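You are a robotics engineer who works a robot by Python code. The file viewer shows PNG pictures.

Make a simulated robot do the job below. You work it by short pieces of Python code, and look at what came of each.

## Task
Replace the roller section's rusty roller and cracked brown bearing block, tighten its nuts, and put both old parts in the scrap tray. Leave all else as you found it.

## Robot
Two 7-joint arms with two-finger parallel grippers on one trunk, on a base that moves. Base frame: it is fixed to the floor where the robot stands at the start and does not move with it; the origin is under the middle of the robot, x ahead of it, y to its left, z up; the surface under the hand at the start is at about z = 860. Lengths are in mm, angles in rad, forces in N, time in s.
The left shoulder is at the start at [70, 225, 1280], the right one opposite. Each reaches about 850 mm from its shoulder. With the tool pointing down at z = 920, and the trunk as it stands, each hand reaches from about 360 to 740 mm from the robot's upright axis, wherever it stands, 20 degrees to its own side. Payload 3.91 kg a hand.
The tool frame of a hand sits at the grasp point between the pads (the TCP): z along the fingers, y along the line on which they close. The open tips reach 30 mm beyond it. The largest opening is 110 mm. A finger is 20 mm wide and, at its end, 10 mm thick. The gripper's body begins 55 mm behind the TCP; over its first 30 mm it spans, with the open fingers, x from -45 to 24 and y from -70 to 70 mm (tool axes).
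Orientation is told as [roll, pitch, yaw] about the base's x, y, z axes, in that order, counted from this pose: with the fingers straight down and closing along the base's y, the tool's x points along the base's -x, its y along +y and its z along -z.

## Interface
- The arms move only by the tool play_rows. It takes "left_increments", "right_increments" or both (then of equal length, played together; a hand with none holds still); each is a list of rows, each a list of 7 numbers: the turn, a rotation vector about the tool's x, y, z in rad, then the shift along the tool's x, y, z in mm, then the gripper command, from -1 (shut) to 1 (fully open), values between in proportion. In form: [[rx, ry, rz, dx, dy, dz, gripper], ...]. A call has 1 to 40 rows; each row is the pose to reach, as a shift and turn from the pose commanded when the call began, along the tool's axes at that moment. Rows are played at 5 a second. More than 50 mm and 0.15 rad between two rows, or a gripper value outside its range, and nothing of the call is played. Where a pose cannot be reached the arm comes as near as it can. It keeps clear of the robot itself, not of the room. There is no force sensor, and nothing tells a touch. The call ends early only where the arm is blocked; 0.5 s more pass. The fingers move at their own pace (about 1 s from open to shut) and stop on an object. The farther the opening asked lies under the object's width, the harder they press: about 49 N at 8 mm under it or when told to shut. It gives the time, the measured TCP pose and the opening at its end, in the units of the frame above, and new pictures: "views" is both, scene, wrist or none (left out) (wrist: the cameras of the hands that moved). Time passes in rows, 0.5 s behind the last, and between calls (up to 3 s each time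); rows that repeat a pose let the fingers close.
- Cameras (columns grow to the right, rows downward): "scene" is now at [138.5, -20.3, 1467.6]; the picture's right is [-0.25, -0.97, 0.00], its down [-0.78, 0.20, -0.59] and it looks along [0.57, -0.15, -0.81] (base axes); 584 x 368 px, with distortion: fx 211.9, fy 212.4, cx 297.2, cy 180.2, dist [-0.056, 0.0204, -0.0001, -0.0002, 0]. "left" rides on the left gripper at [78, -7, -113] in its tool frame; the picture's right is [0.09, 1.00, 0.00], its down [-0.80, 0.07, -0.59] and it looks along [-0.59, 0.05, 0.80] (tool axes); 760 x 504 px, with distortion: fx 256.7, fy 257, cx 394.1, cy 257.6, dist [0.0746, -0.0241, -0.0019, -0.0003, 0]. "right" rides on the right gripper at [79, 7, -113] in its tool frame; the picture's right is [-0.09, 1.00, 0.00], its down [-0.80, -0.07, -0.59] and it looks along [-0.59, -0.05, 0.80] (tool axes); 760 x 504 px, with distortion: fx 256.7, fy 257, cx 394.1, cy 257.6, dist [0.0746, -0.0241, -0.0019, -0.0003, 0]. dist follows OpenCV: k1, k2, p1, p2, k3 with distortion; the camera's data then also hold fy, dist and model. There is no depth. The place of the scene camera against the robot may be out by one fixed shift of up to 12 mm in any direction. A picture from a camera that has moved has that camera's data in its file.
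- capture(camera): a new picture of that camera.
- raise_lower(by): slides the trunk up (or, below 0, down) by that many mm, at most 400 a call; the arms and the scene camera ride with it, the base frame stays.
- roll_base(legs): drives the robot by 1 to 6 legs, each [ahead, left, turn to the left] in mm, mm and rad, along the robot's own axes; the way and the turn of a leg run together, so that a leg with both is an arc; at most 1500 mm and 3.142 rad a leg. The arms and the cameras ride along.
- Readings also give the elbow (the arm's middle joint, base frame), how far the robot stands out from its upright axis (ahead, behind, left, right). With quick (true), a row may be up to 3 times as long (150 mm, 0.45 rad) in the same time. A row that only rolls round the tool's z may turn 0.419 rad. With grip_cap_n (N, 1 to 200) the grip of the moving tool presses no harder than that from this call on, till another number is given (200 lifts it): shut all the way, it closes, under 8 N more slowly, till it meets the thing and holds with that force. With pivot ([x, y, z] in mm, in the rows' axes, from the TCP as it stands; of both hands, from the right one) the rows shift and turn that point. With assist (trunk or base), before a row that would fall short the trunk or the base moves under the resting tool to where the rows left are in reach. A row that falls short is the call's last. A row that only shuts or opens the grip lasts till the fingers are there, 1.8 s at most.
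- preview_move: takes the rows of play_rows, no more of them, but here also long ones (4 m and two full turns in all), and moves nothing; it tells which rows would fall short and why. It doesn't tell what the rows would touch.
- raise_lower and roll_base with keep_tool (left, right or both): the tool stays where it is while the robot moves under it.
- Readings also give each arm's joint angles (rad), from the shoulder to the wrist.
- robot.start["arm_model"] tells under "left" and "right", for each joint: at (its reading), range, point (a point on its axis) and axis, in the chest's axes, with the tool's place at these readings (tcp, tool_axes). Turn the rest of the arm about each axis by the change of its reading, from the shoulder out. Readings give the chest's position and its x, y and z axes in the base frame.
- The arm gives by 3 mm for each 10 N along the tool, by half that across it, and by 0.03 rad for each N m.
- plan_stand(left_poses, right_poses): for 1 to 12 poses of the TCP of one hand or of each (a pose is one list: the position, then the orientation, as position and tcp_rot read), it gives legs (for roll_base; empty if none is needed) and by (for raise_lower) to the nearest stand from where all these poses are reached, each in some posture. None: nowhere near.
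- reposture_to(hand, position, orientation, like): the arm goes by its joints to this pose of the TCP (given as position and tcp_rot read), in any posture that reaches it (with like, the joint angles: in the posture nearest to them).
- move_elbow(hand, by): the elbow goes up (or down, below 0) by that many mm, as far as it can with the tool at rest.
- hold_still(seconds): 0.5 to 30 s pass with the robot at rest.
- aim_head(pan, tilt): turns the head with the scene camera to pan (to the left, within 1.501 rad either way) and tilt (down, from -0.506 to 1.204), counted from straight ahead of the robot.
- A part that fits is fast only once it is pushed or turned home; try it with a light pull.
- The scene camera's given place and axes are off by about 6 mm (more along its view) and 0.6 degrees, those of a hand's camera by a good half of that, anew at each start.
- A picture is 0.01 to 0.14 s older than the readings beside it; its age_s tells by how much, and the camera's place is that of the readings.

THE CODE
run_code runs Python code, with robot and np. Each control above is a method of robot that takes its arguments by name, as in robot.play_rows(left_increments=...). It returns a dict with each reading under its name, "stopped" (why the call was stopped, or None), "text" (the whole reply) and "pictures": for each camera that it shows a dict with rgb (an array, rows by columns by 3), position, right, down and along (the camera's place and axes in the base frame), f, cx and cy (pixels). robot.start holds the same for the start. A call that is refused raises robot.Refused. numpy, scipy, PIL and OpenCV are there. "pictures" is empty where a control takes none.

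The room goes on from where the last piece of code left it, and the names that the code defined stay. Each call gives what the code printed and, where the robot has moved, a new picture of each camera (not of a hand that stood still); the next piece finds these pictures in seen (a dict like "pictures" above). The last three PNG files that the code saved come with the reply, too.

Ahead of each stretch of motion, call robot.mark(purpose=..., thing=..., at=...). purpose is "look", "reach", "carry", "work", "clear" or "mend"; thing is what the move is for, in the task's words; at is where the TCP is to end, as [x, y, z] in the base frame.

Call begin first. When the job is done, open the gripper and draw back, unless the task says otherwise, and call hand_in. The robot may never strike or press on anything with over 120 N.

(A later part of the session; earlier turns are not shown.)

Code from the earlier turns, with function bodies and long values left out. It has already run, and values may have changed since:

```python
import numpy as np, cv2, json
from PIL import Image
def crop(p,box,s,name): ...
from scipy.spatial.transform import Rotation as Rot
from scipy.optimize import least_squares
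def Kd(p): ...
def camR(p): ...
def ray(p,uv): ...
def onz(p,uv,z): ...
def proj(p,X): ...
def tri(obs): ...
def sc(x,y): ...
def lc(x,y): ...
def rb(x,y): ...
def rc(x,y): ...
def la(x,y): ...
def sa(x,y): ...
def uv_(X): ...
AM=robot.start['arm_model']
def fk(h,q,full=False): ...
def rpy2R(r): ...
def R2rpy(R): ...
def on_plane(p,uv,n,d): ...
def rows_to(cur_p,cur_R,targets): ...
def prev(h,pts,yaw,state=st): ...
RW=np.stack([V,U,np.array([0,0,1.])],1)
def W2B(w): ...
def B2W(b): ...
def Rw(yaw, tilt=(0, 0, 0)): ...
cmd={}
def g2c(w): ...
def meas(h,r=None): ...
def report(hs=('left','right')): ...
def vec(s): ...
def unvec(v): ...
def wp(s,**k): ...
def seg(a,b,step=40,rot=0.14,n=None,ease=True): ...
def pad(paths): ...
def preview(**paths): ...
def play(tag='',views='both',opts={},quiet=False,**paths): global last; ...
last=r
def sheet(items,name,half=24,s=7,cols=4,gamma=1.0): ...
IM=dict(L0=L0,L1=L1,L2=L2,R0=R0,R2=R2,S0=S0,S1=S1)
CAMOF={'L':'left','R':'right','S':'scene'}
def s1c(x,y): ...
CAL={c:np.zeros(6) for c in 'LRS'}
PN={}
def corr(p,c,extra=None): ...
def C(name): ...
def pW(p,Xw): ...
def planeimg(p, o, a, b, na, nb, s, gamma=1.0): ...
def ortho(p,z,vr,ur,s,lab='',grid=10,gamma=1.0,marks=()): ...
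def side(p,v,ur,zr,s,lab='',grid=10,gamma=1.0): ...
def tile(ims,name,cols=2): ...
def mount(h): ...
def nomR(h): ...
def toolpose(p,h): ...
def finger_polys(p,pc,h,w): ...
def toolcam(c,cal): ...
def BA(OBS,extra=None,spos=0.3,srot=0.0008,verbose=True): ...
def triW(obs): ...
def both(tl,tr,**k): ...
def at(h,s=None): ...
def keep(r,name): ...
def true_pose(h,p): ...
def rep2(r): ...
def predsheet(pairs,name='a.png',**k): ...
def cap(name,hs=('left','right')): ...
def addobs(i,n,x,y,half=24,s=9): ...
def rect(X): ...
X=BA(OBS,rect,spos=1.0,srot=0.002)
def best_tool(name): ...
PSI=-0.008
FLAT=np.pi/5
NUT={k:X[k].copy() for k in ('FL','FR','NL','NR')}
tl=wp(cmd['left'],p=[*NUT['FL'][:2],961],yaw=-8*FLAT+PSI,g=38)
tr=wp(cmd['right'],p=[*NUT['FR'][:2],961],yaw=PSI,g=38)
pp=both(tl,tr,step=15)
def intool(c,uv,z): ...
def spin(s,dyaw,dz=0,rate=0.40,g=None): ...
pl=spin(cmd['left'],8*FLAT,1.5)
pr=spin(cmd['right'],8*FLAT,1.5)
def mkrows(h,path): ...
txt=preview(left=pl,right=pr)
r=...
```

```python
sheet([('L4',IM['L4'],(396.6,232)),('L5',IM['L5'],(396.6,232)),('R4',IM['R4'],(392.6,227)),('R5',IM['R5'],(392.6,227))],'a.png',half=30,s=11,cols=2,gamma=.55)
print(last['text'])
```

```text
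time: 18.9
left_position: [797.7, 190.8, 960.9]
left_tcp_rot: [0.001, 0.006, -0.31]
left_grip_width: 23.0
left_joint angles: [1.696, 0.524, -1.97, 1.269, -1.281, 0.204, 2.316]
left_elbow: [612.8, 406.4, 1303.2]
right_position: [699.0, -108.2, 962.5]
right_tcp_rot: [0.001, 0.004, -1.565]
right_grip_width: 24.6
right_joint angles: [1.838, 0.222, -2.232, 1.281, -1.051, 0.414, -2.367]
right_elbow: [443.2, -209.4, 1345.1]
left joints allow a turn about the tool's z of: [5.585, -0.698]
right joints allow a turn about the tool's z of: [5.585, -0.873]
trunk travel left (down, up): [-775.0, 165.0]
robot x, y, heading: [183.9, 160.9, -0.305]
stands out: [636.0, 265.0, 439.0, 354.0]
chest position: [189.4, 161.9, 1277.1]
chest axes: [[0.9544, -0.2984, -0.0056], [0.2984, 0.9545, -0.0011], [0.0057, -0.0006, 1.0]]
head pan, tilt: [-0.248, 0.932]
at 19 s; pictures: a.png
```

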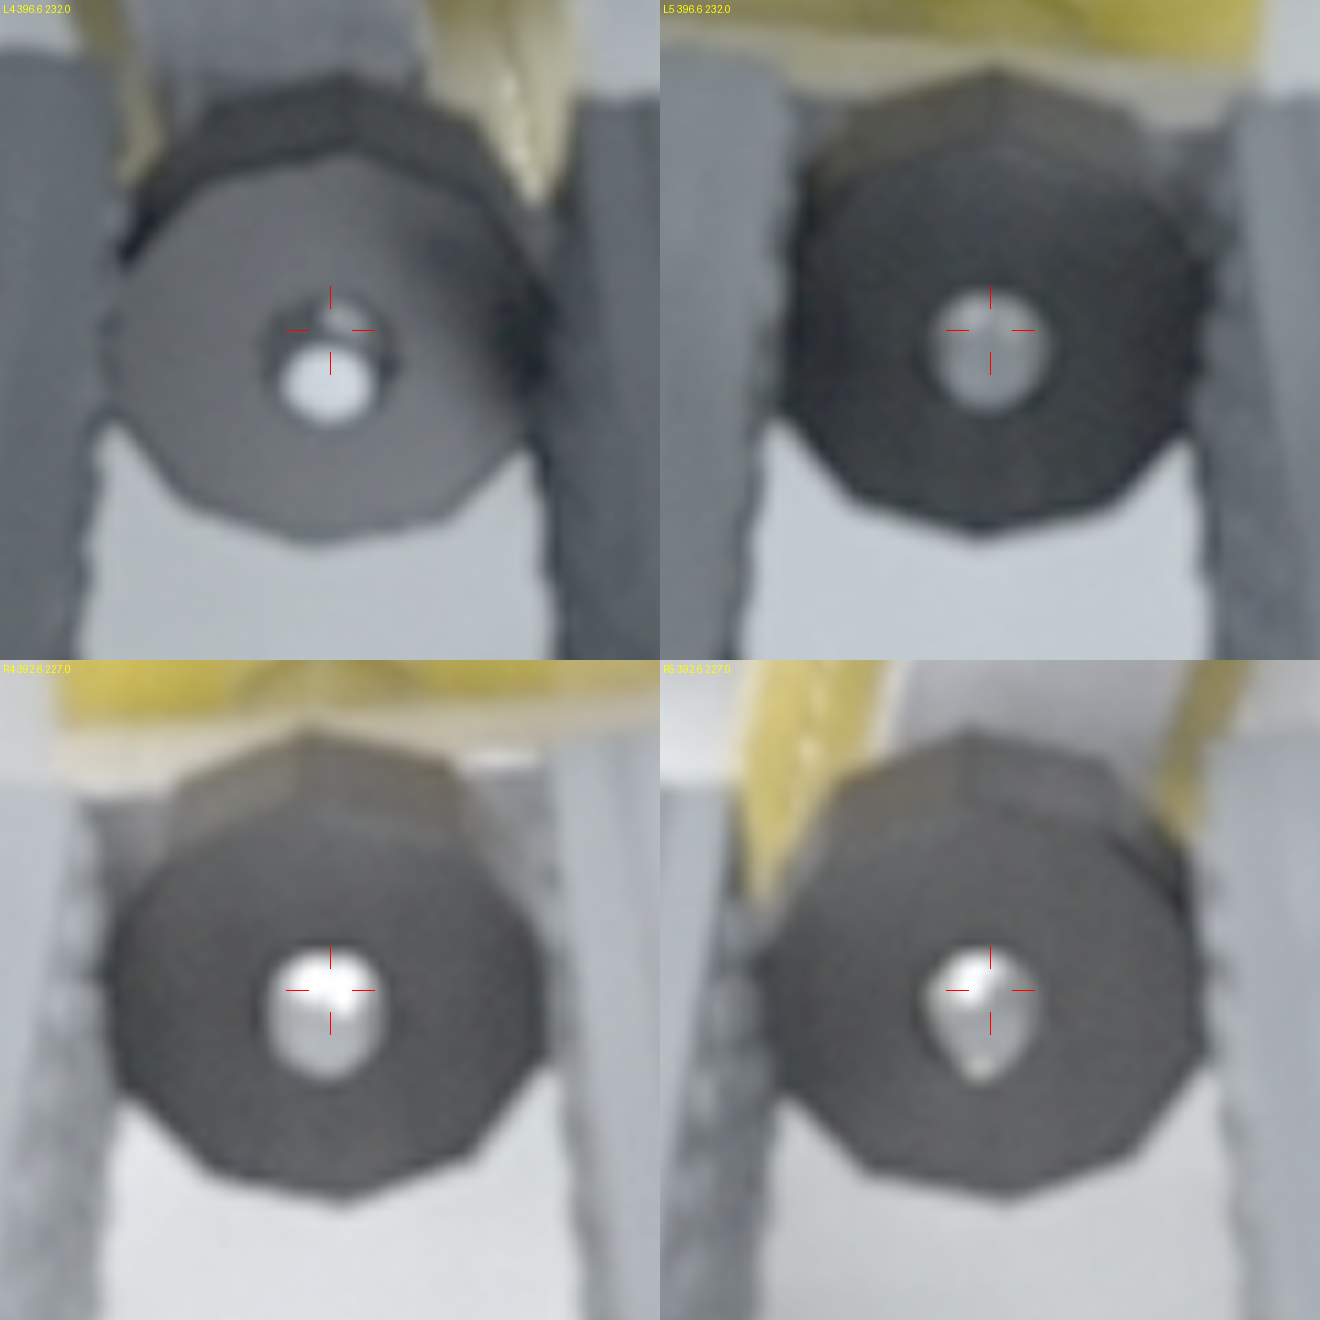

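```python
pl=seg(cmd['left'],wp(cmd['left'],dyaw=0.5,dp=[0,0,4]),n=2); pr=seg(cmd['right'],wp(cmd['right'],dyaw=0.5,dp=[0,0,4]),n=2)
r=play('unscrew far 1b',left=pl,right=pr); keep(r,'6'); rep2(r)
def nutview(ns,name='a.png',cols=2):
    sheet([(n,IM[n],(396.6,232) if n[0]=='L' else (392.6,227)) for n in ns],name,half=30,s=9,cols=cols,gamma=.55)
nutview(['L5','L6','R5','R6'])
```

```text
Traceback (most recent call last):
  File "code23", line 3, in <module>
    r=play('unscrew far 1b',left=pl,right=pr); keep(r,'6'); rep2(r)
  File "code7", line 55, in play
    r=robot.play_rows(views=views,**{h+'_increments':mkrows(h,p) for h,p in paths.items()},**opts)
Refused: row 1 steps farther than a row can; nothing moved
at 19 s; pictures: scene
```

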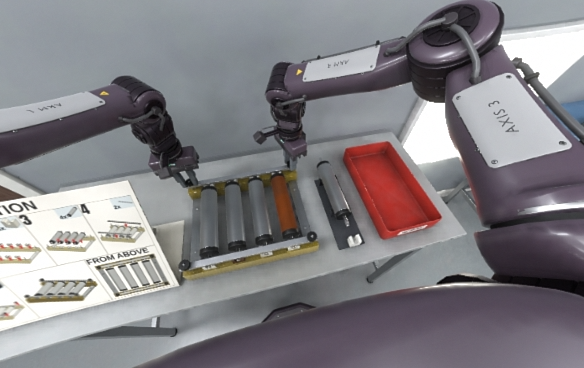

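```python
pl=seg(cmd['left'],wp(cmd['left'],dyaw=0.5,dp=[0,0,4]),n=4,ease=False); pr=seg(cmd['right'],wp(cmd['right'],dyaw=0.5,dp=[0,0,4]),n=4,ease=False)
r=play('unscrew far 1b',left=pl,right=pr); keep(r,'6'); rep2(r)
def nutview(ns,name='a.png',cols=2):
    sheet([(n,IM[n],(396.6,232) if n[0]=='L' else (392.6,227)) for n in ns],name,half=30,s=9,cols=cols,gamma=.55)
nutview(['L5','L6','R5','R6'])
```

```text
left W [701.2 421.2 960.9] err [-2.2 -0.4 -5.6] yaw 0.492 roterr [-0.007  0.003 -0.006] grip 23.0 q [1.649, 0.55, -1.885, 1.272, -1.323, 0.145, 2.787] elbow [ 461.  574. 1294.]
right W [698.9 106.8 962.6] err [-2.3  0.6 -3.9] yaw 5.519 roterr [ 0.003  0.001 -0.001] grip 24.6 q [1.883, 0.201, -2.313, 1.318, -0.97, 0.454, -2.801] elbow [ 482.  -60. 1358.]
t 20.0 stopped None chest [193.4, 160.6, 1279.7]
 cam-derived left [701.6 420.8 961.3] err [-1.8 -0.9 -5.2] rot [-6.  6. -6.]
 cam-derived right [698.8 105.6 961.7] err [-2.4 -0.6 -4.8] rot [ 2.  4. -1.]
at 20 s; pictures: scene, right, left, a.png
```

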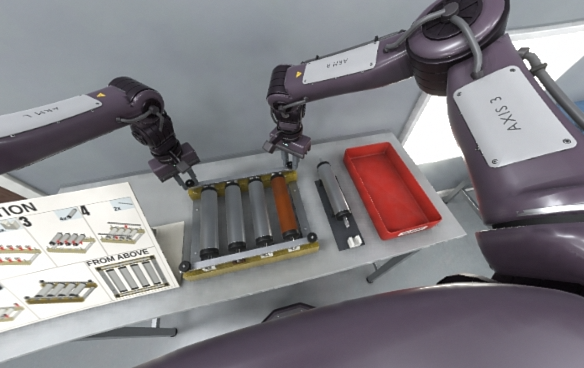

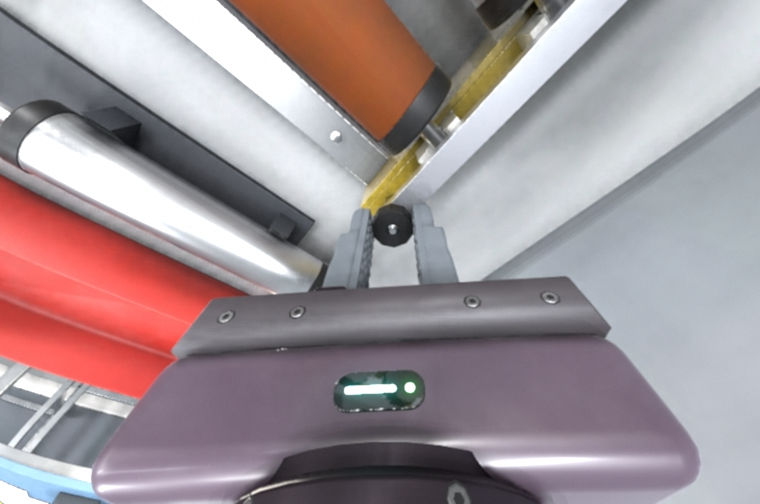

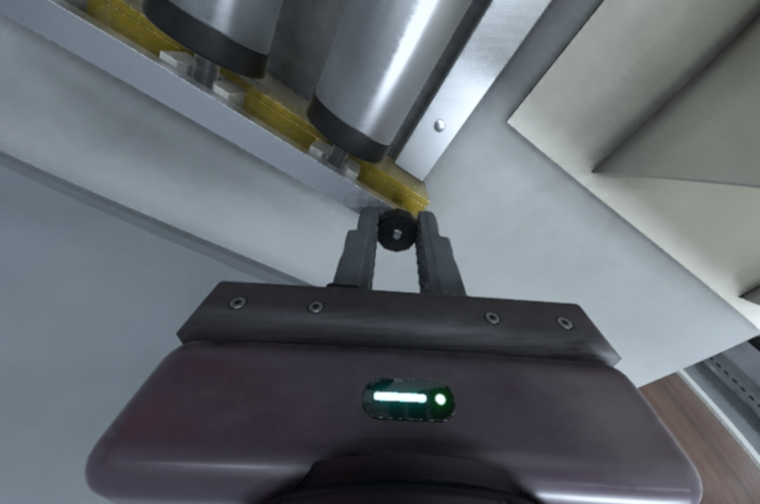

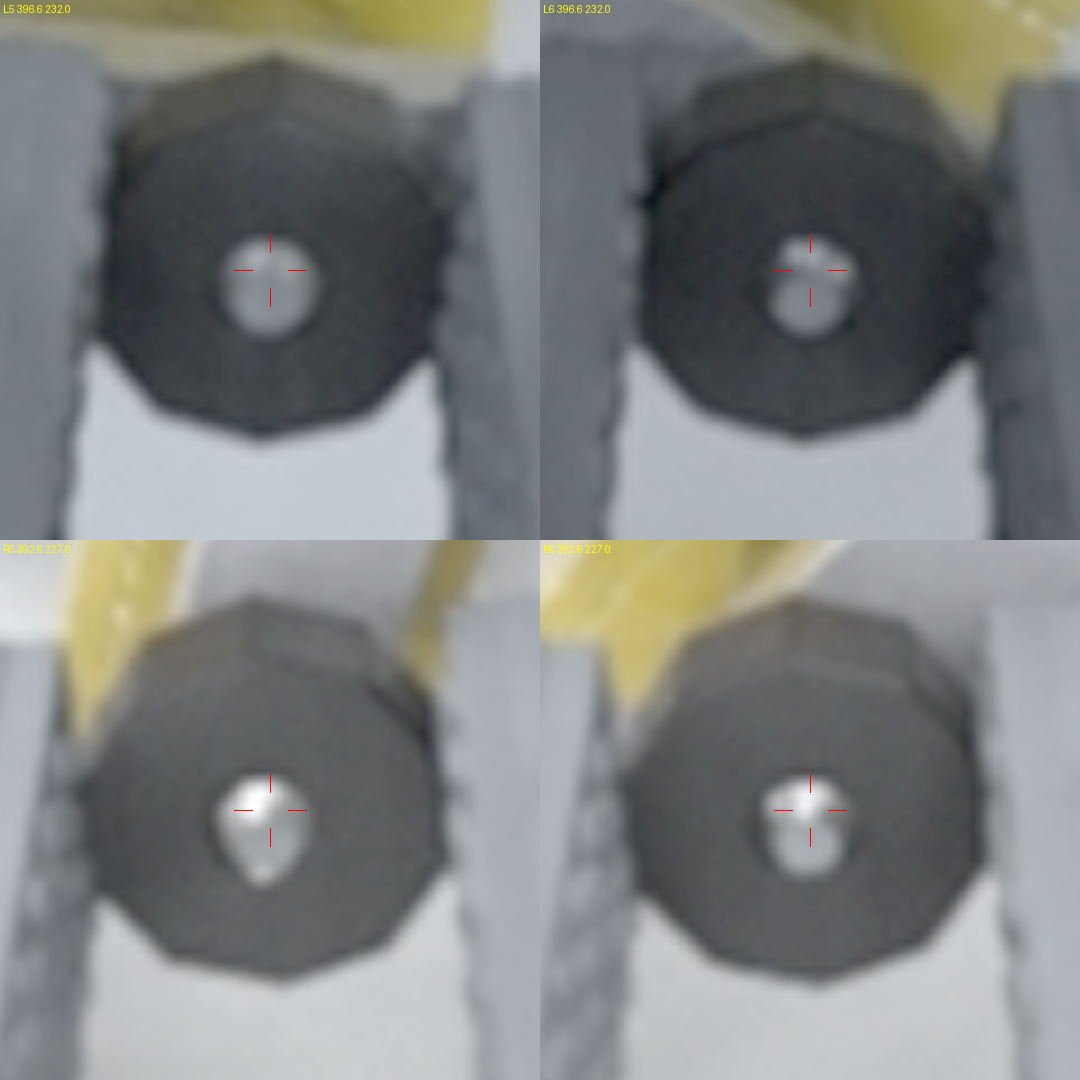

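```python
def roll(s,dyaw,dz0=0,dz1=0,rate=0.415,e=0.13):
    # first and last rows are short (they may carry a shift), the rest are pure rolls
    sg=np.sign(dyaw); mid=dyaw-2*sg*e; n=int(np.ceil(abs(mid)/rate))
    out=[wp(s,dyaw=sg*e,dp=[0,0,dz0])]
    for i in range(n): out.append(wp(out[-1],dyaw=mid/n))
    out.append(wp(out[-1],dyaw=sg*e,dp=[0,0,dz1])); return out
def restroke(s,back,fwd,zgrip,pull,go=36,gc=12):
    p=[wp(s,g=go)]
    p+=roll(p[-1],back,dz0=zgrip-s['p'][2])
    p+=[wp(p[-1],g=gc)]
    p+=roll(p[-1],fwd,dz0=pull)
    return p
pl=restroke(cmd['left'],-9*FLAT,9*FLAT,962.5,4.5); pr=restroke(cmd['right'],-9*FLAT,9*FLAT,962.5,4.5)
txt=preview(left=pl,right=pr); print(len(pl),txt)
if txt.startswith('every'):
    r=play('unscrew far 2',left=pl,right=pr); keep(r,'7'); rep2(r)
    nutview(['L6','L7','R6','R7'])
```

```text
32 every row is in reach
left W [702.  421.5 963.1] err [-1.3 -0.2 -3.9] yaw 0.492 roterr [-0.     0.004 -0.001] grip 23.0 q [1.676, 0.536, -1.927, 1.274, -1.306, 0.169, 2.805] elbow [ 461.  572. 1303.]
right W [698.7 106.6 964.5] err [-2.5  0.4 -2.5] yaw 5.519 roterr [0.003 0.003 0.002] grip 24.2 q [1.892, 0.194, -2.327, 1.319, -0.956, 0.466, -2.794] elbow [ 480.  -60. 1362.]
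t 28.1 stopped None chest [191.4, 160.8, 1280.0]
 cam-derived left [702.  421.3 962.2] err [-1.3 -0.4 -4.8] rot [ 0.  5. -1.]
 cam-derived right [699.8 106.6 962.7] err [-1.4  0.4 -4.3] rot [3. 4. 4.]
at 28 s; pictures: scene, a.png
```

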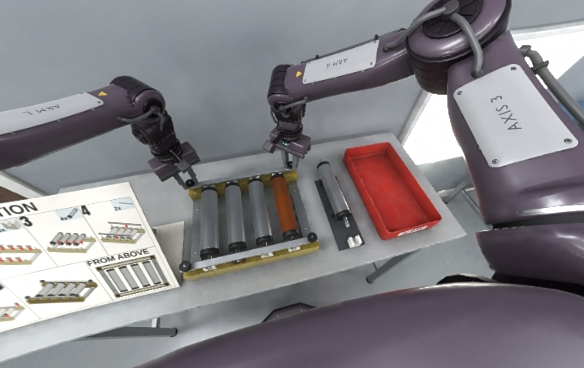

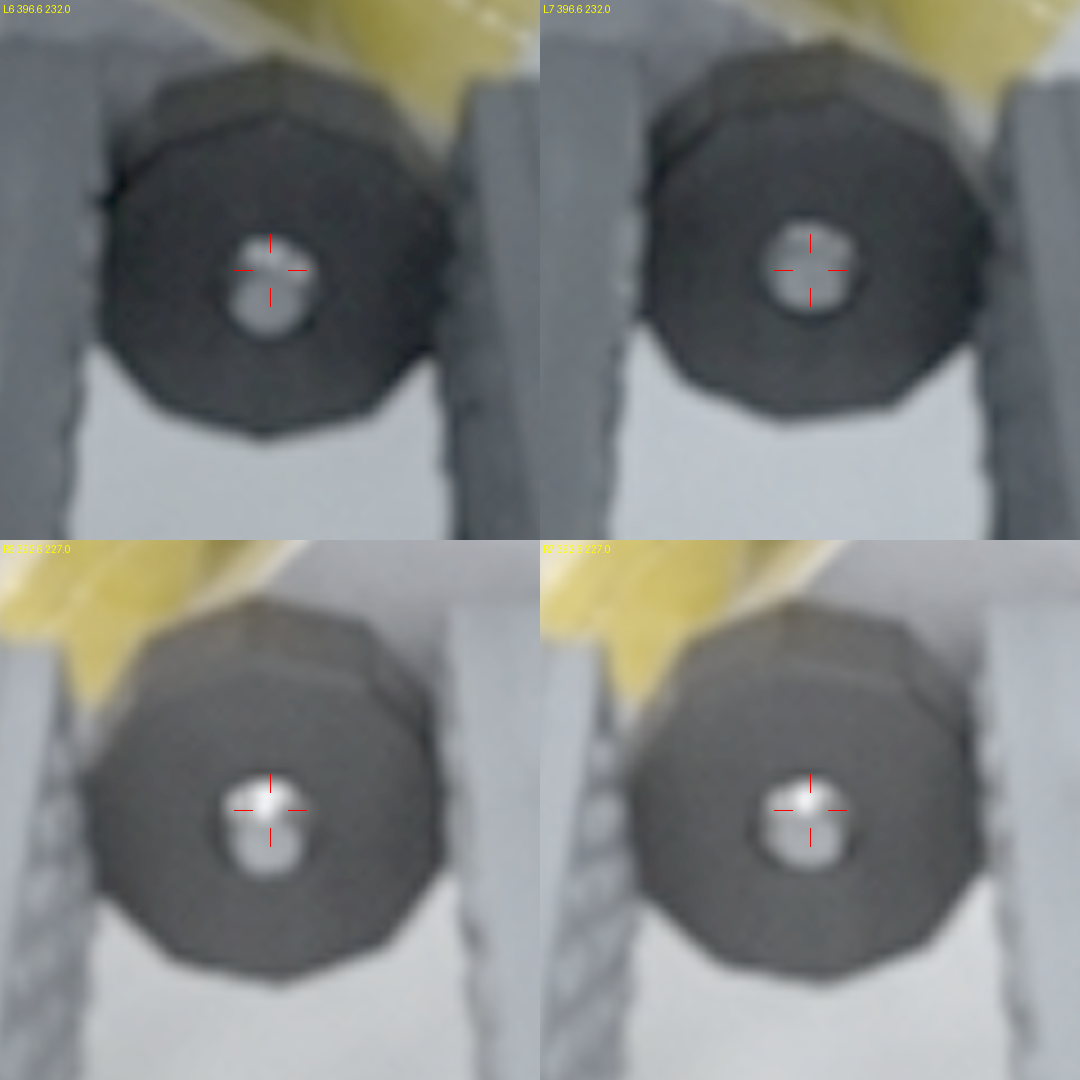

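```python
def zerr(h,r):
    a=meas(h,r)[0][2]; b=true_pose(h,r['pictures'][h])[0][2]; return (a+b)/2-cmd[h]['p'][2]
zg=962.7
pl=restroke(cmd['left'],-9*FLAT,9*FLAT,zg,5.5); pr=restroke(cmd['right'],-9*FLAT,9*FLAT,zg,5.5)
r=play('unscrew far 3',left=pl,right=pr); keep(r,'8'); print([round(zerr(h,r),1) for h in cmd])
nutview(['L7','L8','R7','R8'])
```

```text
left W [701.6 420.9 964. ] err [-1.8 -0.8 -4.2] yaw 0.492 roterr [-0.001  0.006 -0.001] grip 23.0 q [1.693, 0.538, -1.941, 1.285, -1.304, 0.185, 2.812] elbow [ 463.  573. 1302.]
right W [699.2 105.9 964.4] err [-2.  -0.3 -3.8] yaw 5.519 roterr [-0.001  0.001  0.005] grip 23.1 q [1.908, 0.194, -2.332, 1.328, -0.956, 0.471, -2.793] elbow [ 482.  -59. 1362.]
t 36.1 stopped None chest [193.0, 161.1, 1275.8]
[np.float64(-4.1), np.float64(-4.4)]
at 36 s; pictures: scene, a.png
```

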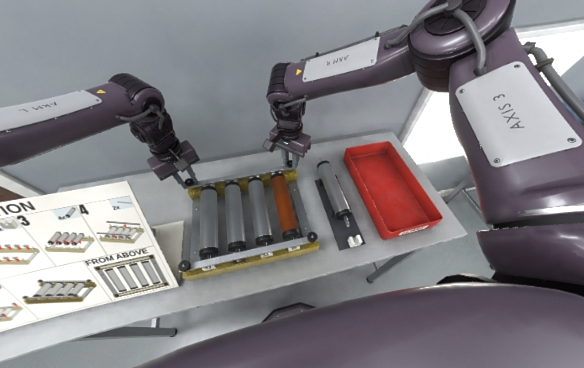

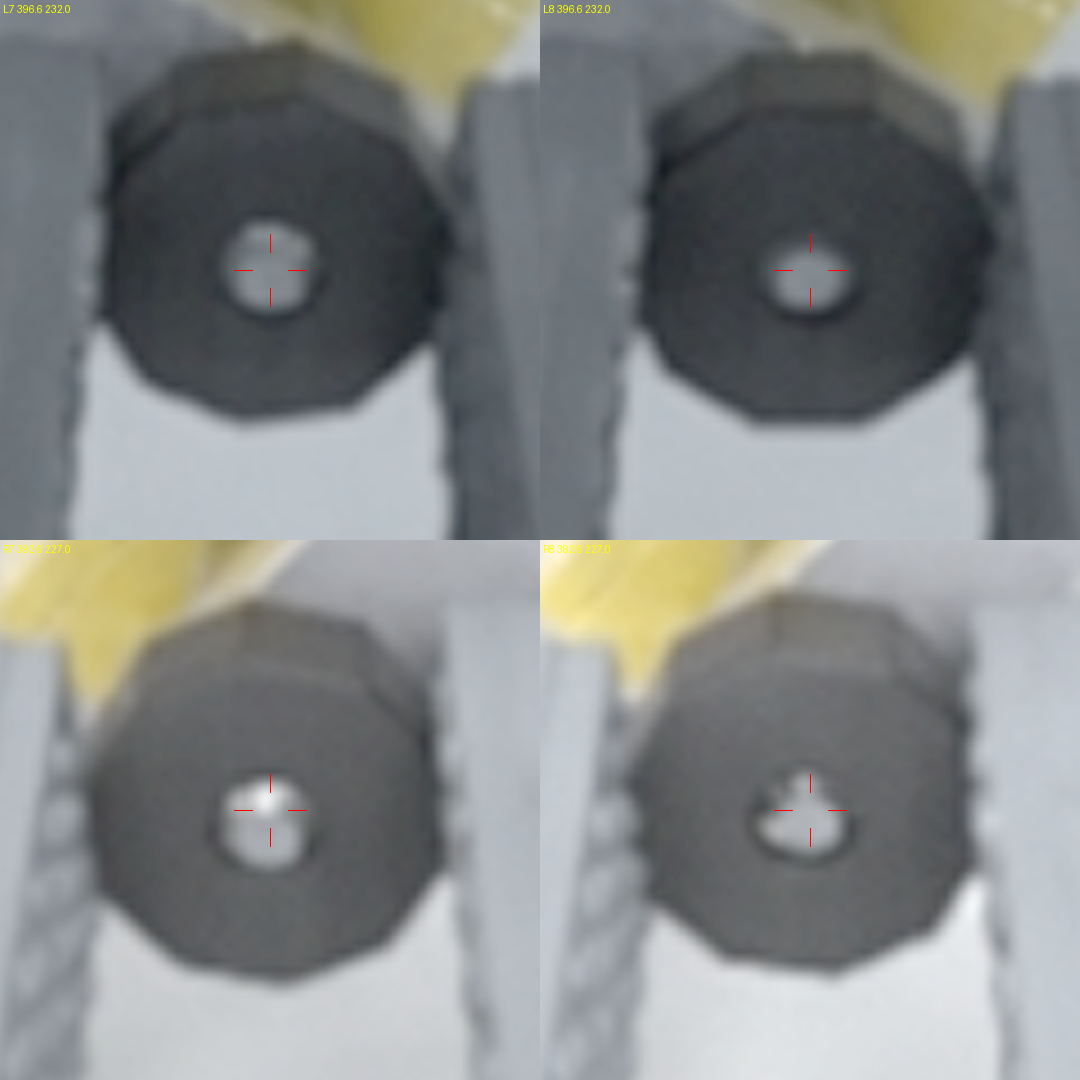

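```python
ns=[]
for k in range(2):
    zg+=0.9
    pl=restroke(cmd['left'],-9*FLAT,9*FLAT,zg,5.5); pr=restroke(cmd['right'],-9*FLAT,9*FLAT,zg,5.5)
    r=play('unscrew far %d'%(4+k),left=pl,right=pr); keep(r,str(9+k)); e=[round(zerr(h,r),1) for h in cmd]; print(e); ns.append(str(9+k))
    if max(e)>-2.7: break
nutview(['L'+n for n in ns]+['R'+n for n in ns],cols=len(ns))
```

```text
left W [703.  421.5 963.8] err [-0.4 -0.2 -5.3] yaw 0.492 roterr [-0.     0.007  0.003] grip 23.0 q [1.682, 0.536, -1.934, 1.276, -1.302, 0.176, 2.81] elbow [ 465.  571. 1304.]
right W [699.5 105.5 965.9] err [-1.6 -0.7 -3.2] yaw 5.519 roterr [-0.     0.003  0.004] grip 23.1 q [1.902, 0.19, -2.337, 1.325, -0.949, 0.471, -2.787] elbow [ 481.  -54. 1363.]
t 44.1 stopped None chest [192.5, 160.2, 1281.6]
[np.float64(-4.9), np.float64(-4.3)]
left W [703.  421.3 968.2] err [-0.4 -0.4 -1.8] yaw 0.492 roterr [-0.004  0.003 -0.007] grip 23.0 q [1.674, 0.534, -1.916, 1.262, -1.314, 0.173, 2.791] elbow [ 465.  571. 1304.]
right W [698.6 105.6 971.3] err [-2.6 -0.6  1.3] yaw 5.519 roterr [0.003 0.003 0.002] grip 23.8 q [1.913, 0.185, -2.349, 1.321, -0.939, 0.489, -2.782] elbow [ 482.  -55. 1369.]
t 52.7 stopped None chest [189.7, 161.2, 1282.2]
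[np.float64(-1.8), np.float64(0.9)]
at 53 s; pictures: scene, right, left, a.png
```

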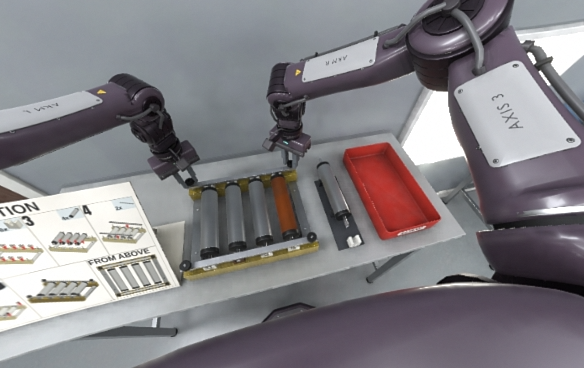

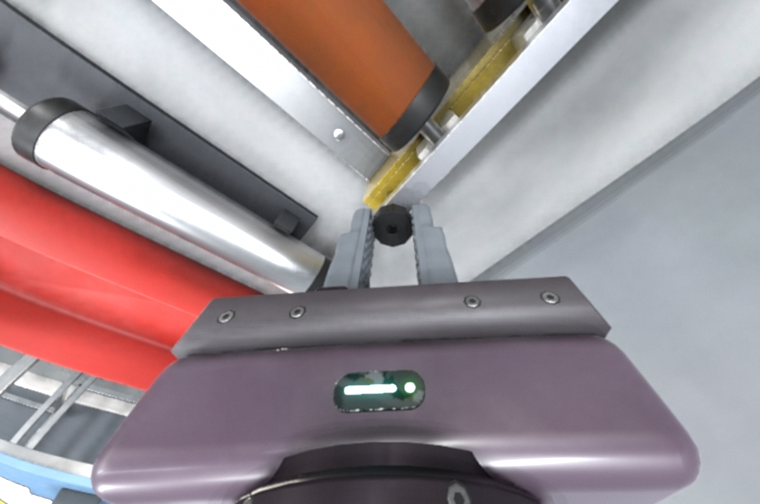

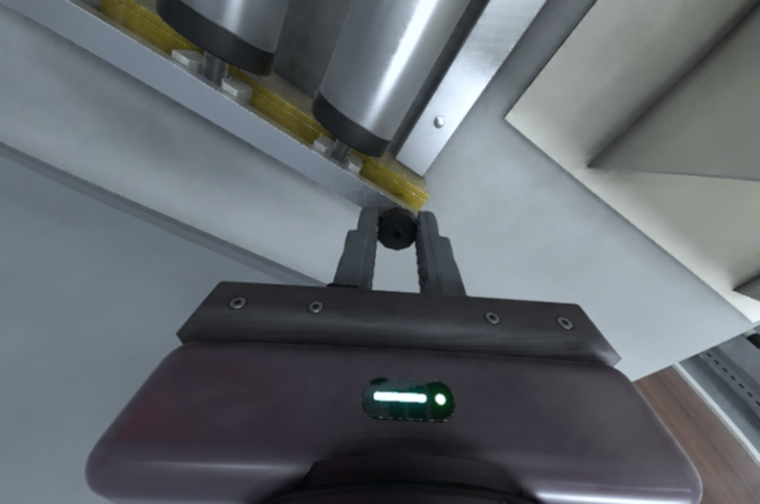

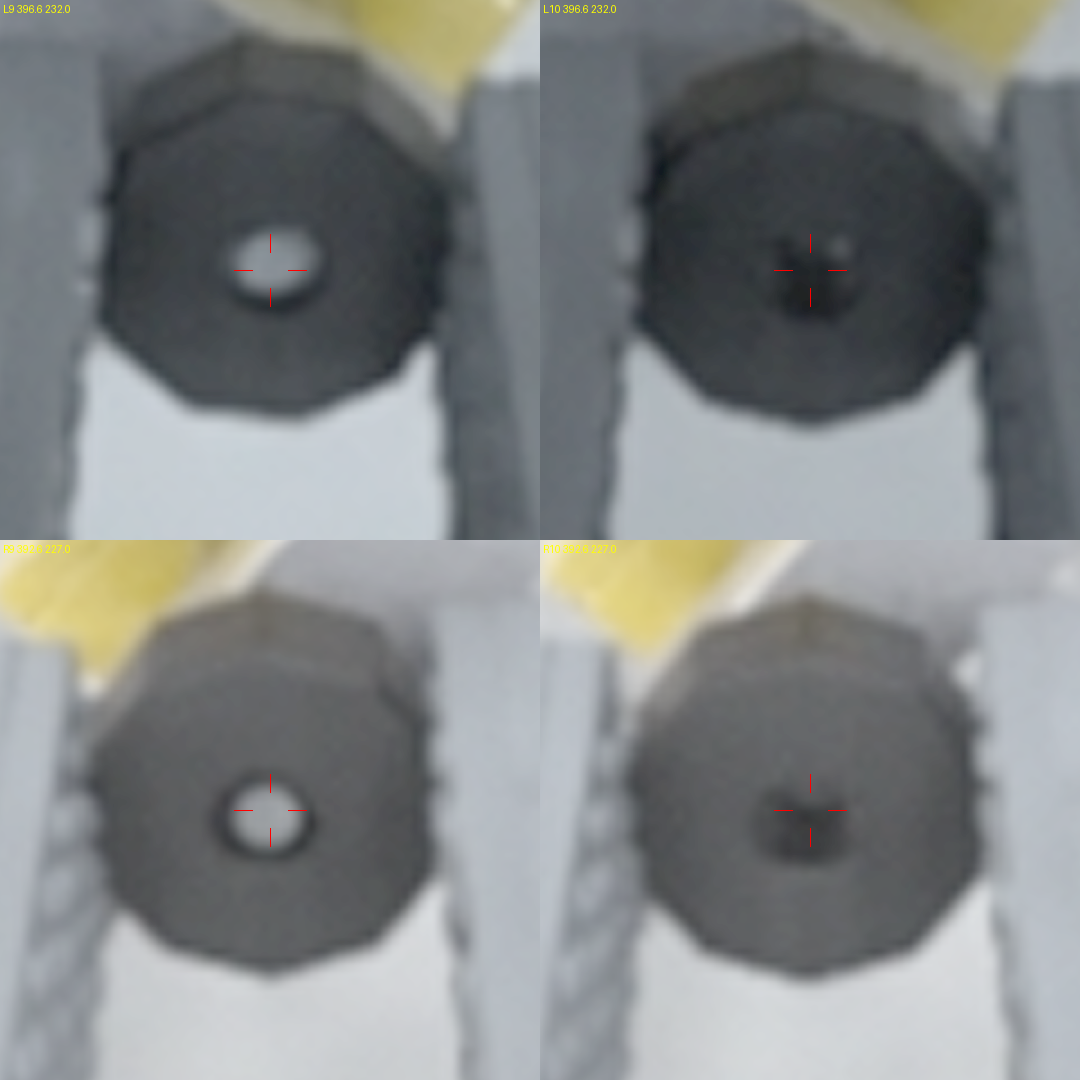

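```python
REL={h:dict(cmd[h]) for h in cmd}
tc=toolcam('L',CAL['L'])
def tplane(c,uv,ax,val):
    o,v=ray(toolcam(c,CAL[c]),uv); return (o+v*(val-o[ax])/v[ax]).round(1)
crop(IM['L10'],(150,260,650,400),3,'a.png')
print('rail lower',[tplane('L',q,2,-55) for q in ((219,281),(578,304))],'R',[tplane('R',q,2,-55) for q in ((214,298),(569,277))])
print('rail upper',[tplane('L',q,0,24) for q in ((177,337),(620,358))],'R',[tplane('R',q,0,24) for q in ((172,352),(611,330))])
print('housing',[tplane('L',q,0,26) for q in ((180,346),(615,365),(86,465),(703,490))])
for z in (21,31,33): print(z,proj(tc,[(12.5-1,0,z)]).round(1))
# table height: stand base corner and mat corners
print('stand corner',triW([('L2',(1165/4-.4,100+180/4-.4)),('L3',(495,153)),('L4',(498,208)),('L5',(473,67)),('L6',(507,122.5)),('L10',(504.5,118.5))]))
print('mat FL corner',triW([('R2',(377,201)),('R3',(304.5,153)),('R4',(291.5,151)),('R6',(314.5,221.5)),('R10',(317.5,216.5)),('L2',(260+1440/4,30+409/4))]))
sheet([('L3',IM['L3'],(495,153)),('L5',IM['L5'],(473,67)),('L10',IM['L10'],(504.5,118.5)),('R3',IM['R3'],(304.5,153)),('R4',IM['R4'],(291.5,151)),('R10',IM['R10'],(317.5,216.5))],'b.png',half=12,s=12,cols=3)
```

```text
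rail lower [array([ 23. , -54.3, -55. ]), array([ 23.3,  53.6, -55. ])] R [array([ 22.7, -53.7, -55. ]), array([ 21.9,  55.4, -55. ])]
rail upper [array([ 24. , -52.3, -74.8]), array([ 24. ,  52.7, -73.6])] R [array([ 24. , -52. , -74.9]), array([ 24. ,  53. , -75.5])]
housing [array([ 26. , -48.7, -78.3]), array([ 26.,  48., -77.]), array([ 26. , -49. , -98.8]), array([ 26. ,  47.6, -99.3])]
21 [[399.  213.4]]
31 [[398.8 205.7]]
33 [[398.8 204.3]]
stand corner (array([621.8, 464.1, 859. ]), [0.6, 1.8, 1.2, 0.3, 0.5, 1.3])
mat FL corner (array([670.2,  29.2, 861.7]), [2.1, 0.5, 2.1, 1.3, 1.0, 0.7])
at 53 s; pictures: a.png, b.png
```

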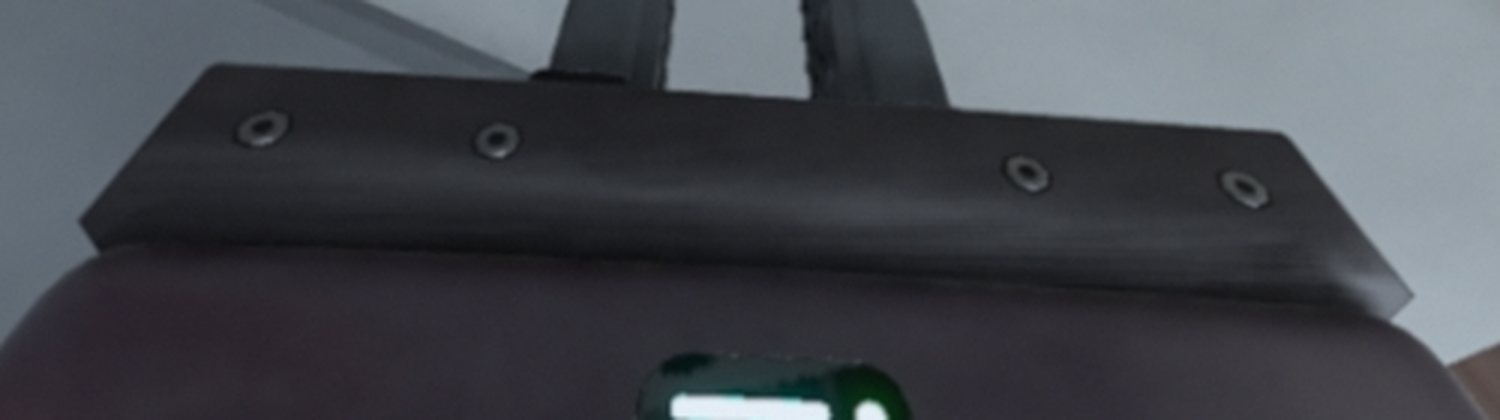

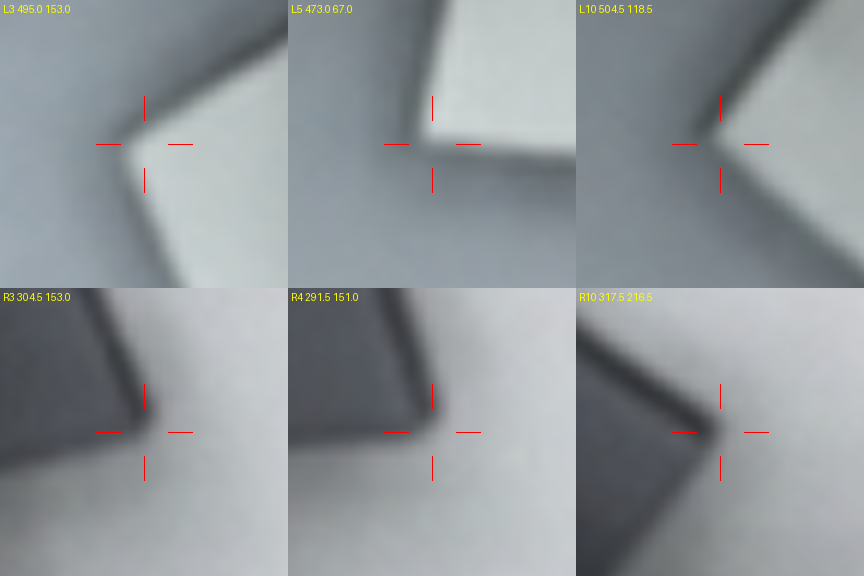

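```python
tile([ortho(C(n),929,(675,725),(345,440),7,n,gamma=.7) for n in ('L4','L5','L6','L3')]+[ortho(C(n),929,(675,725),(90,185),7,n,gamma=.9) for n in ('R5','R4','R6','R3')],'a.png',2)
```

```text
at 53 s; pictures: a.png
```

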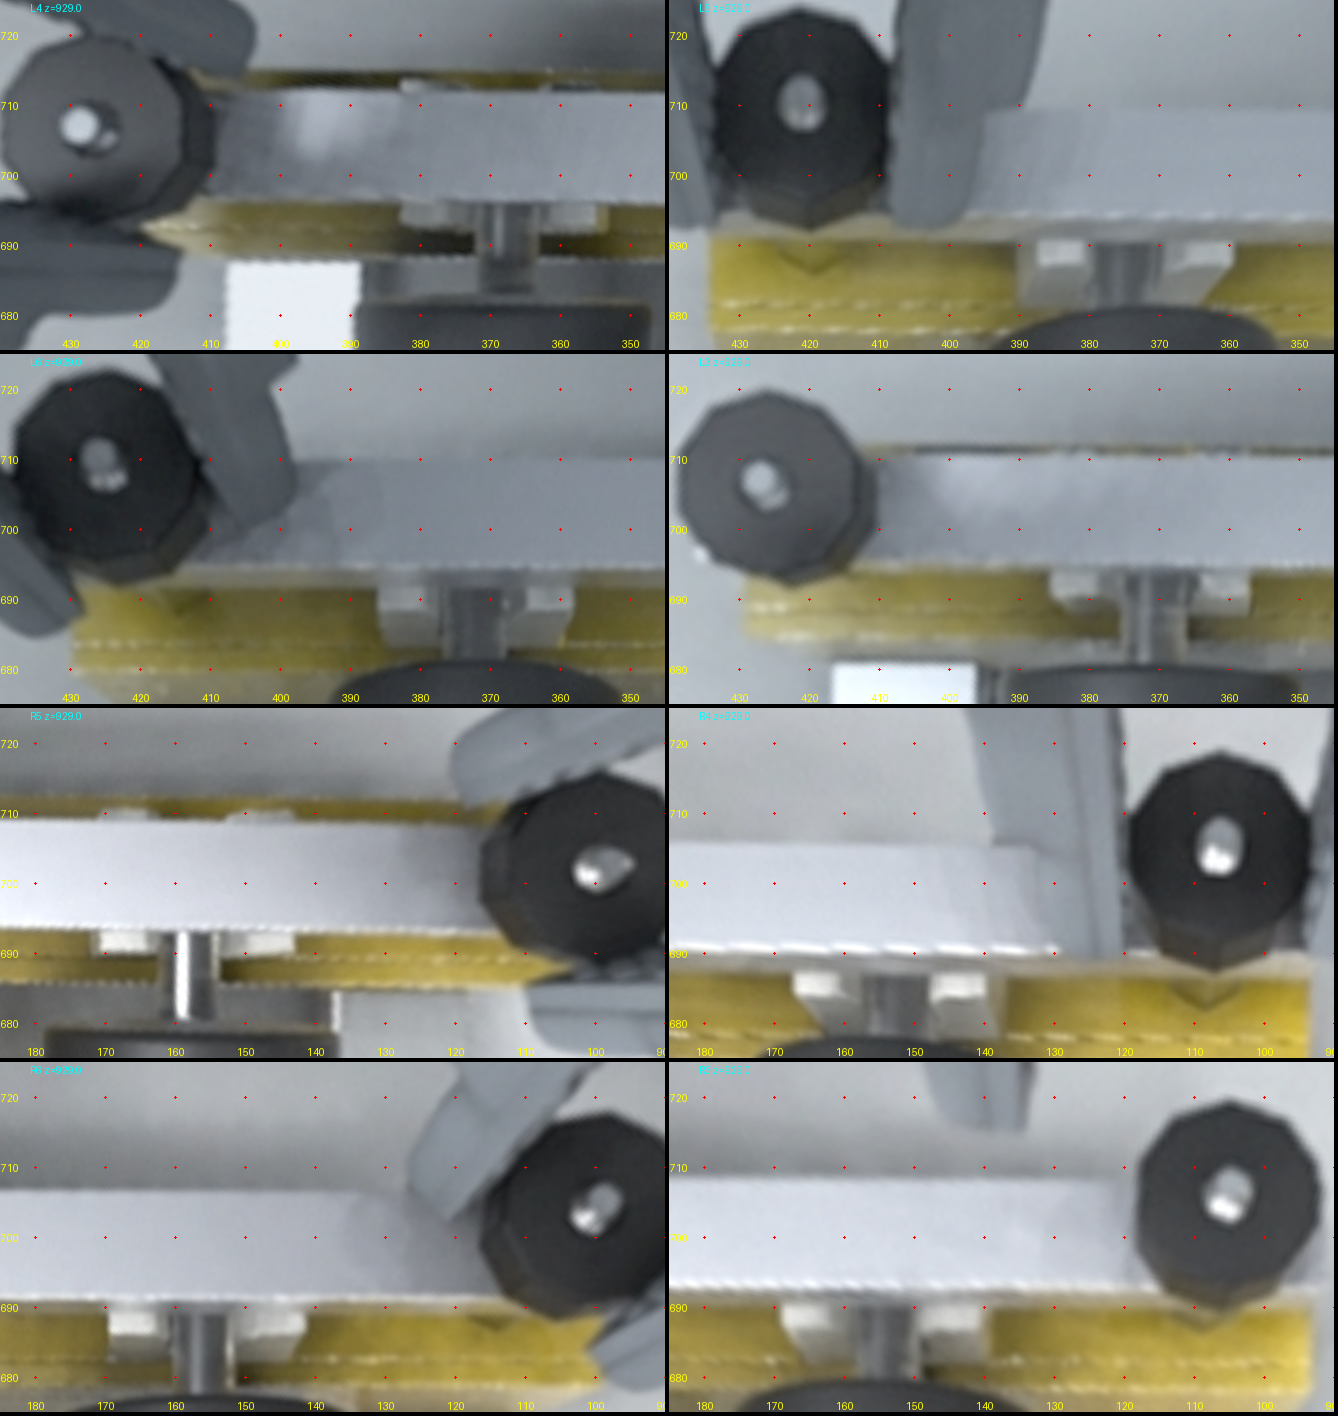

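```python
def chest(r=None):
    r=r or last; A=np.array(r['chest axes']).T
    return np.array(r['chest position']),np.array(r['chest axes'])
print(chest())
CH_P=np.array([190.5,160.8,1279.5]); CH_R=np.array(last['chest axes'])
def fkW(h,q):
    Xc,T,pts,axs=fk(h,q,True)
    return B2W(CH_P+CH_R@Xc),RW.T@CH_R@T,np.array([B2W(CH_P+CH_R@p) for p in pts])
for h in cmd: print(h,fkW(h,last[h+'_joint angles'])[0].round(1),fkW(h,last[h+'_joint angles'])[2][3].round(0),B2W(last[h+'_elbow']).round(0))
SH0=np.array([429.,462,865]);SH1=np.array([574.,460,1131])
def d_sheet(Pt):
    Pt=np.atleast_2d(Pt); e=SH1-SH0; t=np.clip(((Pt-SH0)[:,[0,2]]@e[[0,2]])/(e[[0,2]]@e[[0,2]]),0,1)
    Q=SH0+t[:,None]*e; Q[:,1]=np.clip(Pt[:,1],Q[:,1],900); return np.linalg.norm(Pt-Q,axis=1)
def arm_clear(h,q):
    _,_,pts=fkW(h,q); s=np.linspace(0,1,30)[:,None]
    return min(d_sheet(pts[i]+s*(pts[i+1]-pts[i])).min() for i in (2,3,4,5))
def ik(h,s,q3,q0):
    lo,hi=np.array(AM[h]['range']).T; Rt=RW.T@Rw(s['yaw'],s['tilt'])
    def f(q):
        p,R,_=fkW(h,q); return np.r_[p-s['p'],300*Rot.from_matrix(R@Rt.T).as_rotvec(),100*(q[2]-q3)]
    lo=lo.copy();hi=hi.copy();lo[6]=-9;hi[6]=9
    o=least_squares(f,np.clip(q0,lo+1e-3,hi-1e-3),bounds=(lo,hi)); return o.x,np.abs(o.fun).max()
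for tgt in (wp(cmd['left'],p=[745,475,889],yaw=-1.5),wp(cmd['left'],p=[453.7,423.5,961],yaw=-1.0)):
  for q3 in (-1.5,-1.7,-1.9,-2.1,-2.3,-2.5):
    q0=np.array(last['left_joint angles']);q0[6]=1
    q,e=ik('left',tgt,q3,q0); print(q3,q.round(2),round(e,1),fkW('left',q)[2][3].round(0),round(arm_clear('left',q)))
```

```text
(array([ 189.7,  161.2, 1282.2]), array([[ 9.544e-01, -2.984e-01, -5.500e-03],
       [ 2.984e-01,  9.544e-01, -1.000e-03],
       [ 5.600e-03, -7.000e-04,  1.000e+00]]))
left [481.6 707.6 975.5] [ 198.  696. 1304.] [ 465.  571. 1304.]
right [658.8 447.1 978.2] [ 571.  191. 1370.] [ 482.  -55. 1369.]
-1.5 [ 1.31 -0.4  -1.47  0.19 -1.19 -0.23 -0.02] 66.5 [ 349.  469. 1217.] 39
-1.7 [ 1.35 -0.4  -1.73  0.25 -1.18  0.01  0.14] 66.7 [ 350.  470. 1221.] 43
-1.9 [ 1.39 -0.4  -1.99  0.32 -1.12  0.25  0.3 ] 65.4 [ 351.  472. 1227.] 42
-2.1 [ 1.44 -0.4  -2.22  0.41 -1.    0.46  0.49] 63.0 [ 352.  476. 1237.] 37
-2.3 [ 1.49 -0.4  -2.42  0.48 -0.85  0.62  0.68] 60.5 [ 353.  479. 1247.] 32
-2.5 [ 1.53 -0.4  -2.56  0.54 -0.68  0.72  0.84] 58.5 [ 353.  482. 1256.] 27
-1.5 [ 1.47  0.25 -1.65  1.76 -1.47 -0.11  1.47] 15.3 [ 268.  645. 1251.] 96
-1.7 [ 1.51  0.23 -1.7   1.76 -1.44 -0.07  1.49] 0.0 [ 273.  641. 1264.] 96
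-1.9 [ 1.7   0.19 -1.9   1.8  -1.25  0.07  1.56] 0.0 [ 279.  632. 1315.] 96
-2.1 [ 1.89  0.11 -2.1   1.83 -1.02  0.19  1.66] 0.0 [ 285.  608. 1368.] 96
-2.3 [ 2.08 -0.02 -2.3   1.87 -0.74  0.31  1.79] 0.0 [ 288.  567. 1418.] 96
-2.5 [ 2.27 -0.21 -2.5   1.9  -0.38  0.39  1.97] 0.0 [ 290.  502. 1457.] 96
at 53 s; pictures: none, as the robot has not moved
```

```python
CH_R=np.array(last['chest axes']).T
for h in cmd: print(h,fkW(h,last[h+'_joint angles'])[0].round(1),fkW(h,last[h+'_joint angles'])[2][3].round(0),B2W(last[h+'_elbow']).round(0), round(arm_clear(h,last[h+'_joint angles'])))
for tgt in (wp(cmd['left'],p=[745,475,889],yaw=-1.5),wp(cmd['left'],p=[453.7,423.5,961],yaw=-1.0)):
  for q3 in (-1.5,-1.7,-1.9,-2.1,-2.3,-2.5):
    q0=np.array(last['left_joint angles']);q0[6]=1
    q,e=ik('left',tgt,q3,q0); print(q3,q.round(2),round(e,1),fkW('left',q)[2][3].round(0),round(arm_clear('left',q)))
```

```text
left [699.3 420.6 969.1] [ 464.  573. 1300.] [ 465.  571. 1304.] 131
right [696.5 105.5 971.9] [ 483.  -55. 1366.] [ 482.  -55. 1369.] 366
-1.5 [ 1.32  0.4  -1.5   0.66 -1.37 -0.12  0.31] 0.0 [ 472.  536. 1211.] 58
-1.7 [ 1.39  0.41 -1.7   0.71 -1.31  0.04  0.39] 0.0 [ 475.  536. 1226.] 66
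-1.9 [ 1.46  0.4  -1.9   0.77 -1.23  0.19  0.48] 0.0 [ 478.  536. 1241.] 74
-2.1 [ 1.53  0.38 -2.1   0.83 -1.13  0.33  0.6 ] 0.0 [ 481.  533. 1259.] 80
-2.3 [ 1.61  0.36 -2.3   0.9  -1.    0.45  0.73] 0.0 [ 483.  527. 1277.] 85
-2.5 [ 1.68  0.32 -2.5   0.96 -0.83  0.56  0.89] 0.0 [ 486.  518. 1296.] 88
-1.5 [ 1.36  1.1  -1.58  2.3  -1.47 -0.2   1.76] 7.6 [ 346.  695. 1248.] 94
-1.7 [ 1.49  1.07 -1.7   2.31 -1.45 -0.17  1.8 ] 0.0 [ 357.  689. 1263.] 96
-1.9 [ 1.66  1.05 -1.9   2.32 -1.36 -0.13  1.81] 0.0 [ 362.  686. 1288.] 96
-2.1 [ 1.84  1.01 -2.1   2.33 -1.25 -0.1   1.83] 0.0 [ 368.  680. 1316.] 96
-2.3 [ 2.01  0.94 -2.3   2.34 -1.13 -0.06  1.86] 0.0 [ 374.  669. 1348.] 96
-2.5 [ 2.17  0.82 -2.5   2.35 -0.97 -0.01  1.9 ] 0.0 [ 381.  648. 1386.] 96
at 53 s; pictures: none, as the robot has not moved
```

```python
def flow(s0,wps,step=40,rot=0.14,blend=15,n=None):
    # polyline through waypoints with rounded corners; a waypoint may carry 'step' (mm per row on the way to it) and 'blend' (mm)
    Vs=[vec(s0)]+[vec(w) for w in wps]; steps=[w.get('step',step) for w in wps]
    dense=[];spd=[]
    L=[max(np.linalg.norm((Vs[i+1]-Vs[i])[:3]),1e-6) for i in range(len(wps))]
    cur=Vs[0]
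    for i in range(len(wps)):
        a,b=Vs[i],Vs[i+1]
        if i<len(wps)-1:
            bl=wps[i].get('blend',blend); f0=min(.5,bl/L[i]); f1=min(.5,bl/L[i+1])
            e=b+(a-b)*f0; nx=b+(Vs[i+2]-b)*f1
            for t in np.linspace(0,1,40,endpoint=False): dense.append(cur+(e-cur)*t); spd.append(steps[i])
            for t in np.linspace(0,1,40,endpoint=False): dense.append((1-t)**2*e+2*t*(1-t)*b+t*t*nx); spd.append(steps[i]+(steps[i+1]-steps[i])*t)
            cur=nx
        else:
            for t in np.linspace(0,1,41): dense.append(cur+(b-cur)*t); spd.append(steps[i])
    D=np.array(dense); d=np.diff(D,axis=0)
    c=np.maximum(np.linalg.norm(d[:,:3],axis=1)/np.array(spd[:-1]),np.hypot(d[:,3],np.linalg.norm(d[:,4:7],axis=1))/rot)+1e-9
    S=np.r_[0,np.cumsum(c)]
    m=max(int(np.ceil(S[-1]+1)),2) if n is None else n
    w=np.ones(m);w[0]=w[-1]=.5; ss=np.cumsum(w)/w.sum()*S[-1]
    return [unvec(np.array([np.interp(x,S,D[:,j]) for j in range(8)])) for x in ss]
def flow2(wl,wr,**k):
    n=max(len(flow(cmd['left'],wl,**k)),len(flow(cmd['right'],wr,**k)))
    return dict(left=flow(cmd['left'],wl,n=n,**k),right=flow(cmd['right'],wr,n=n,**k))
def show(path):
    for s in path: print(s['p'].round(1),round(s['yaw'],2),s['tilt'].round(2),round(s['g']))
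PARK={'FL':wp(cmd['left'],p=[401,535,889.5],yaw=-np.pi/2+0.3),'FR':wp(cmd['right'],p=[640,62,889.5],yaw=1.5*np.pi)}
L=cmd['left'];R=cmd['right']
wl=[wp(L,z=995,step=10,blend=10),wp(L,p=[630,365,1000],yaw=0.3,blend=50),wp(L,p=[440,365,1000],yaw=-0.3,blend=50),wp(PARK['FL'],p=[401,535,990],blend=25),wp(PARK['FL'],z=905,blend=1),wp(PARK['FL'],step=8)]
wr=[wp(R,z=995,step=10,blend=10),wp(PARK['FR'],z=990,blend=25),wp(PARK['FR'],z=905,blend=1),wp(PARK['FR'],step=8)]
pl=flow(L,wl); pr=flow(R,wr); show(pl); print(); show(pr)
print(preview(left=pl,right=pr))
q=np.array(last['left_joint angles'])
for s in pl[::2]:
    q,e=ik('left',s,-1.9,q); print(round(arm_clear('left',q)),end=' ')
```

```text
[703.4 421.7 974.9] 0.49 [0. 0. 0.] 12
[703.4 421.7 984.6] 0.49 [0. 0. 0.] 12
[690.7 411.9 995.9] 0.46 [0. 0. 0.] 12
[659.8 388.3 997.9] 0.38 [0. 0. 0.] 12
[624.8 371.5 999.4] 0.28 [0. 0. 0.] 12
[ 586.4  365.1 1000. ] 0.16 [0. 0. 0.] 12
[ 547.4  365.  1000. ] 0.04 [0. 0. 0.] 12
[ 508.5  365.  1000. ] -0.08 [0. 0. 0.] 12
[470.9 367.1 999.9] -0.21 [0. 0. 0.] 12
[447.1 379.4 999.2] -0.35 [0. 0. 0.] 12
[433.8 398.4 998. ] -0.49 [0. 0. 0.] 12
[427.1 421.4 996.7] -0.62 [0. 0. 0.] 12
[421.6 445.3 995.3] -0.76 [0. 0. 0.] 12
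[416.1 469.2 993.9] -0.9 [0. 0. 0.] 12
[410.6 493.1 992.5] -1.03 [0. 0. 0.] 12
[405.1 517.  990.6] -1.17 [0. 0. 0.] 12
[401.  535.  966.1] -1.27 [0. 0. 0.] 12
[401.  535.  927.1] -1.27 [0. 0. 0.] 12
[401.  535.  901.2] -1.27 [0. 0. 0.] 12
[401.  535.  893.4] -1.27 [0. 0. 0.] 12
[401.  535.  889.5] -1.27 [0. 0. 0.] 12

[701.2 106.2 974.6] 5.52 [0. 0. 0.] 12
[701.2 106.2 983.9] 5.52 [0. 0. 0.] 12
[696.  102.5 994.2] 5.45 [0. 0. 0.] 12
[686.2  95.3 993.8] 5.32 [0. 0. 0.] 12
[676.3  88.2 993. ] 5.19 [0. 0. 0.] 12
[666.4  81.1 992.2] 5.06 [0. 0. 0.] 12
[656.6  74.  991.1] 4.93 [0. 0. 0.] 12
[646.7  66.8 986. ] 4.8 [0. 0. 0.] 12
[640.   62.  959.5] 4.71 [0. 0. 0.] 12
[640.   62.  922.4] 4.71 [0. 0. 0.] 12
[640.   62.  900.6] 4.71 [0. 0. 0.] 12
[640.   62.  893.2] 4.71 [0. 0. 0.] 12
[640.   62.  889.5] 4.71 [0. 0. 0.] 12
left hand would fall short: row 16, 17 (row 16: joint 3, 4, 5 at its end (1 is at the shoulder); short by 5.0 mm and 0.017 rad; another posture of the arm reaches the last pose; with assist the robot looks for a place from which the rows are in reach)
135 126 102 98 131 139 134 141 138 107 101
at 53 s; pictures: scene
```

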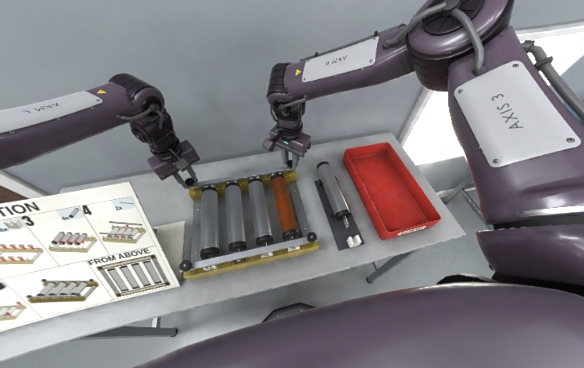

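```python
tile([ortho(C('S1'),858,(350,870),(-400,560),1.5,'S1',grid=50)],'a.png',1)
tile([ortho(C('R0'),861,(380,560),(-110,130),4,'R0',grid=20),ortho(C('L1'),861,(360,560),(-110,130),4,'L1',grid=20)],'b.png',1)
```

```text
at 53 s; pictures: a.png, b.png
```

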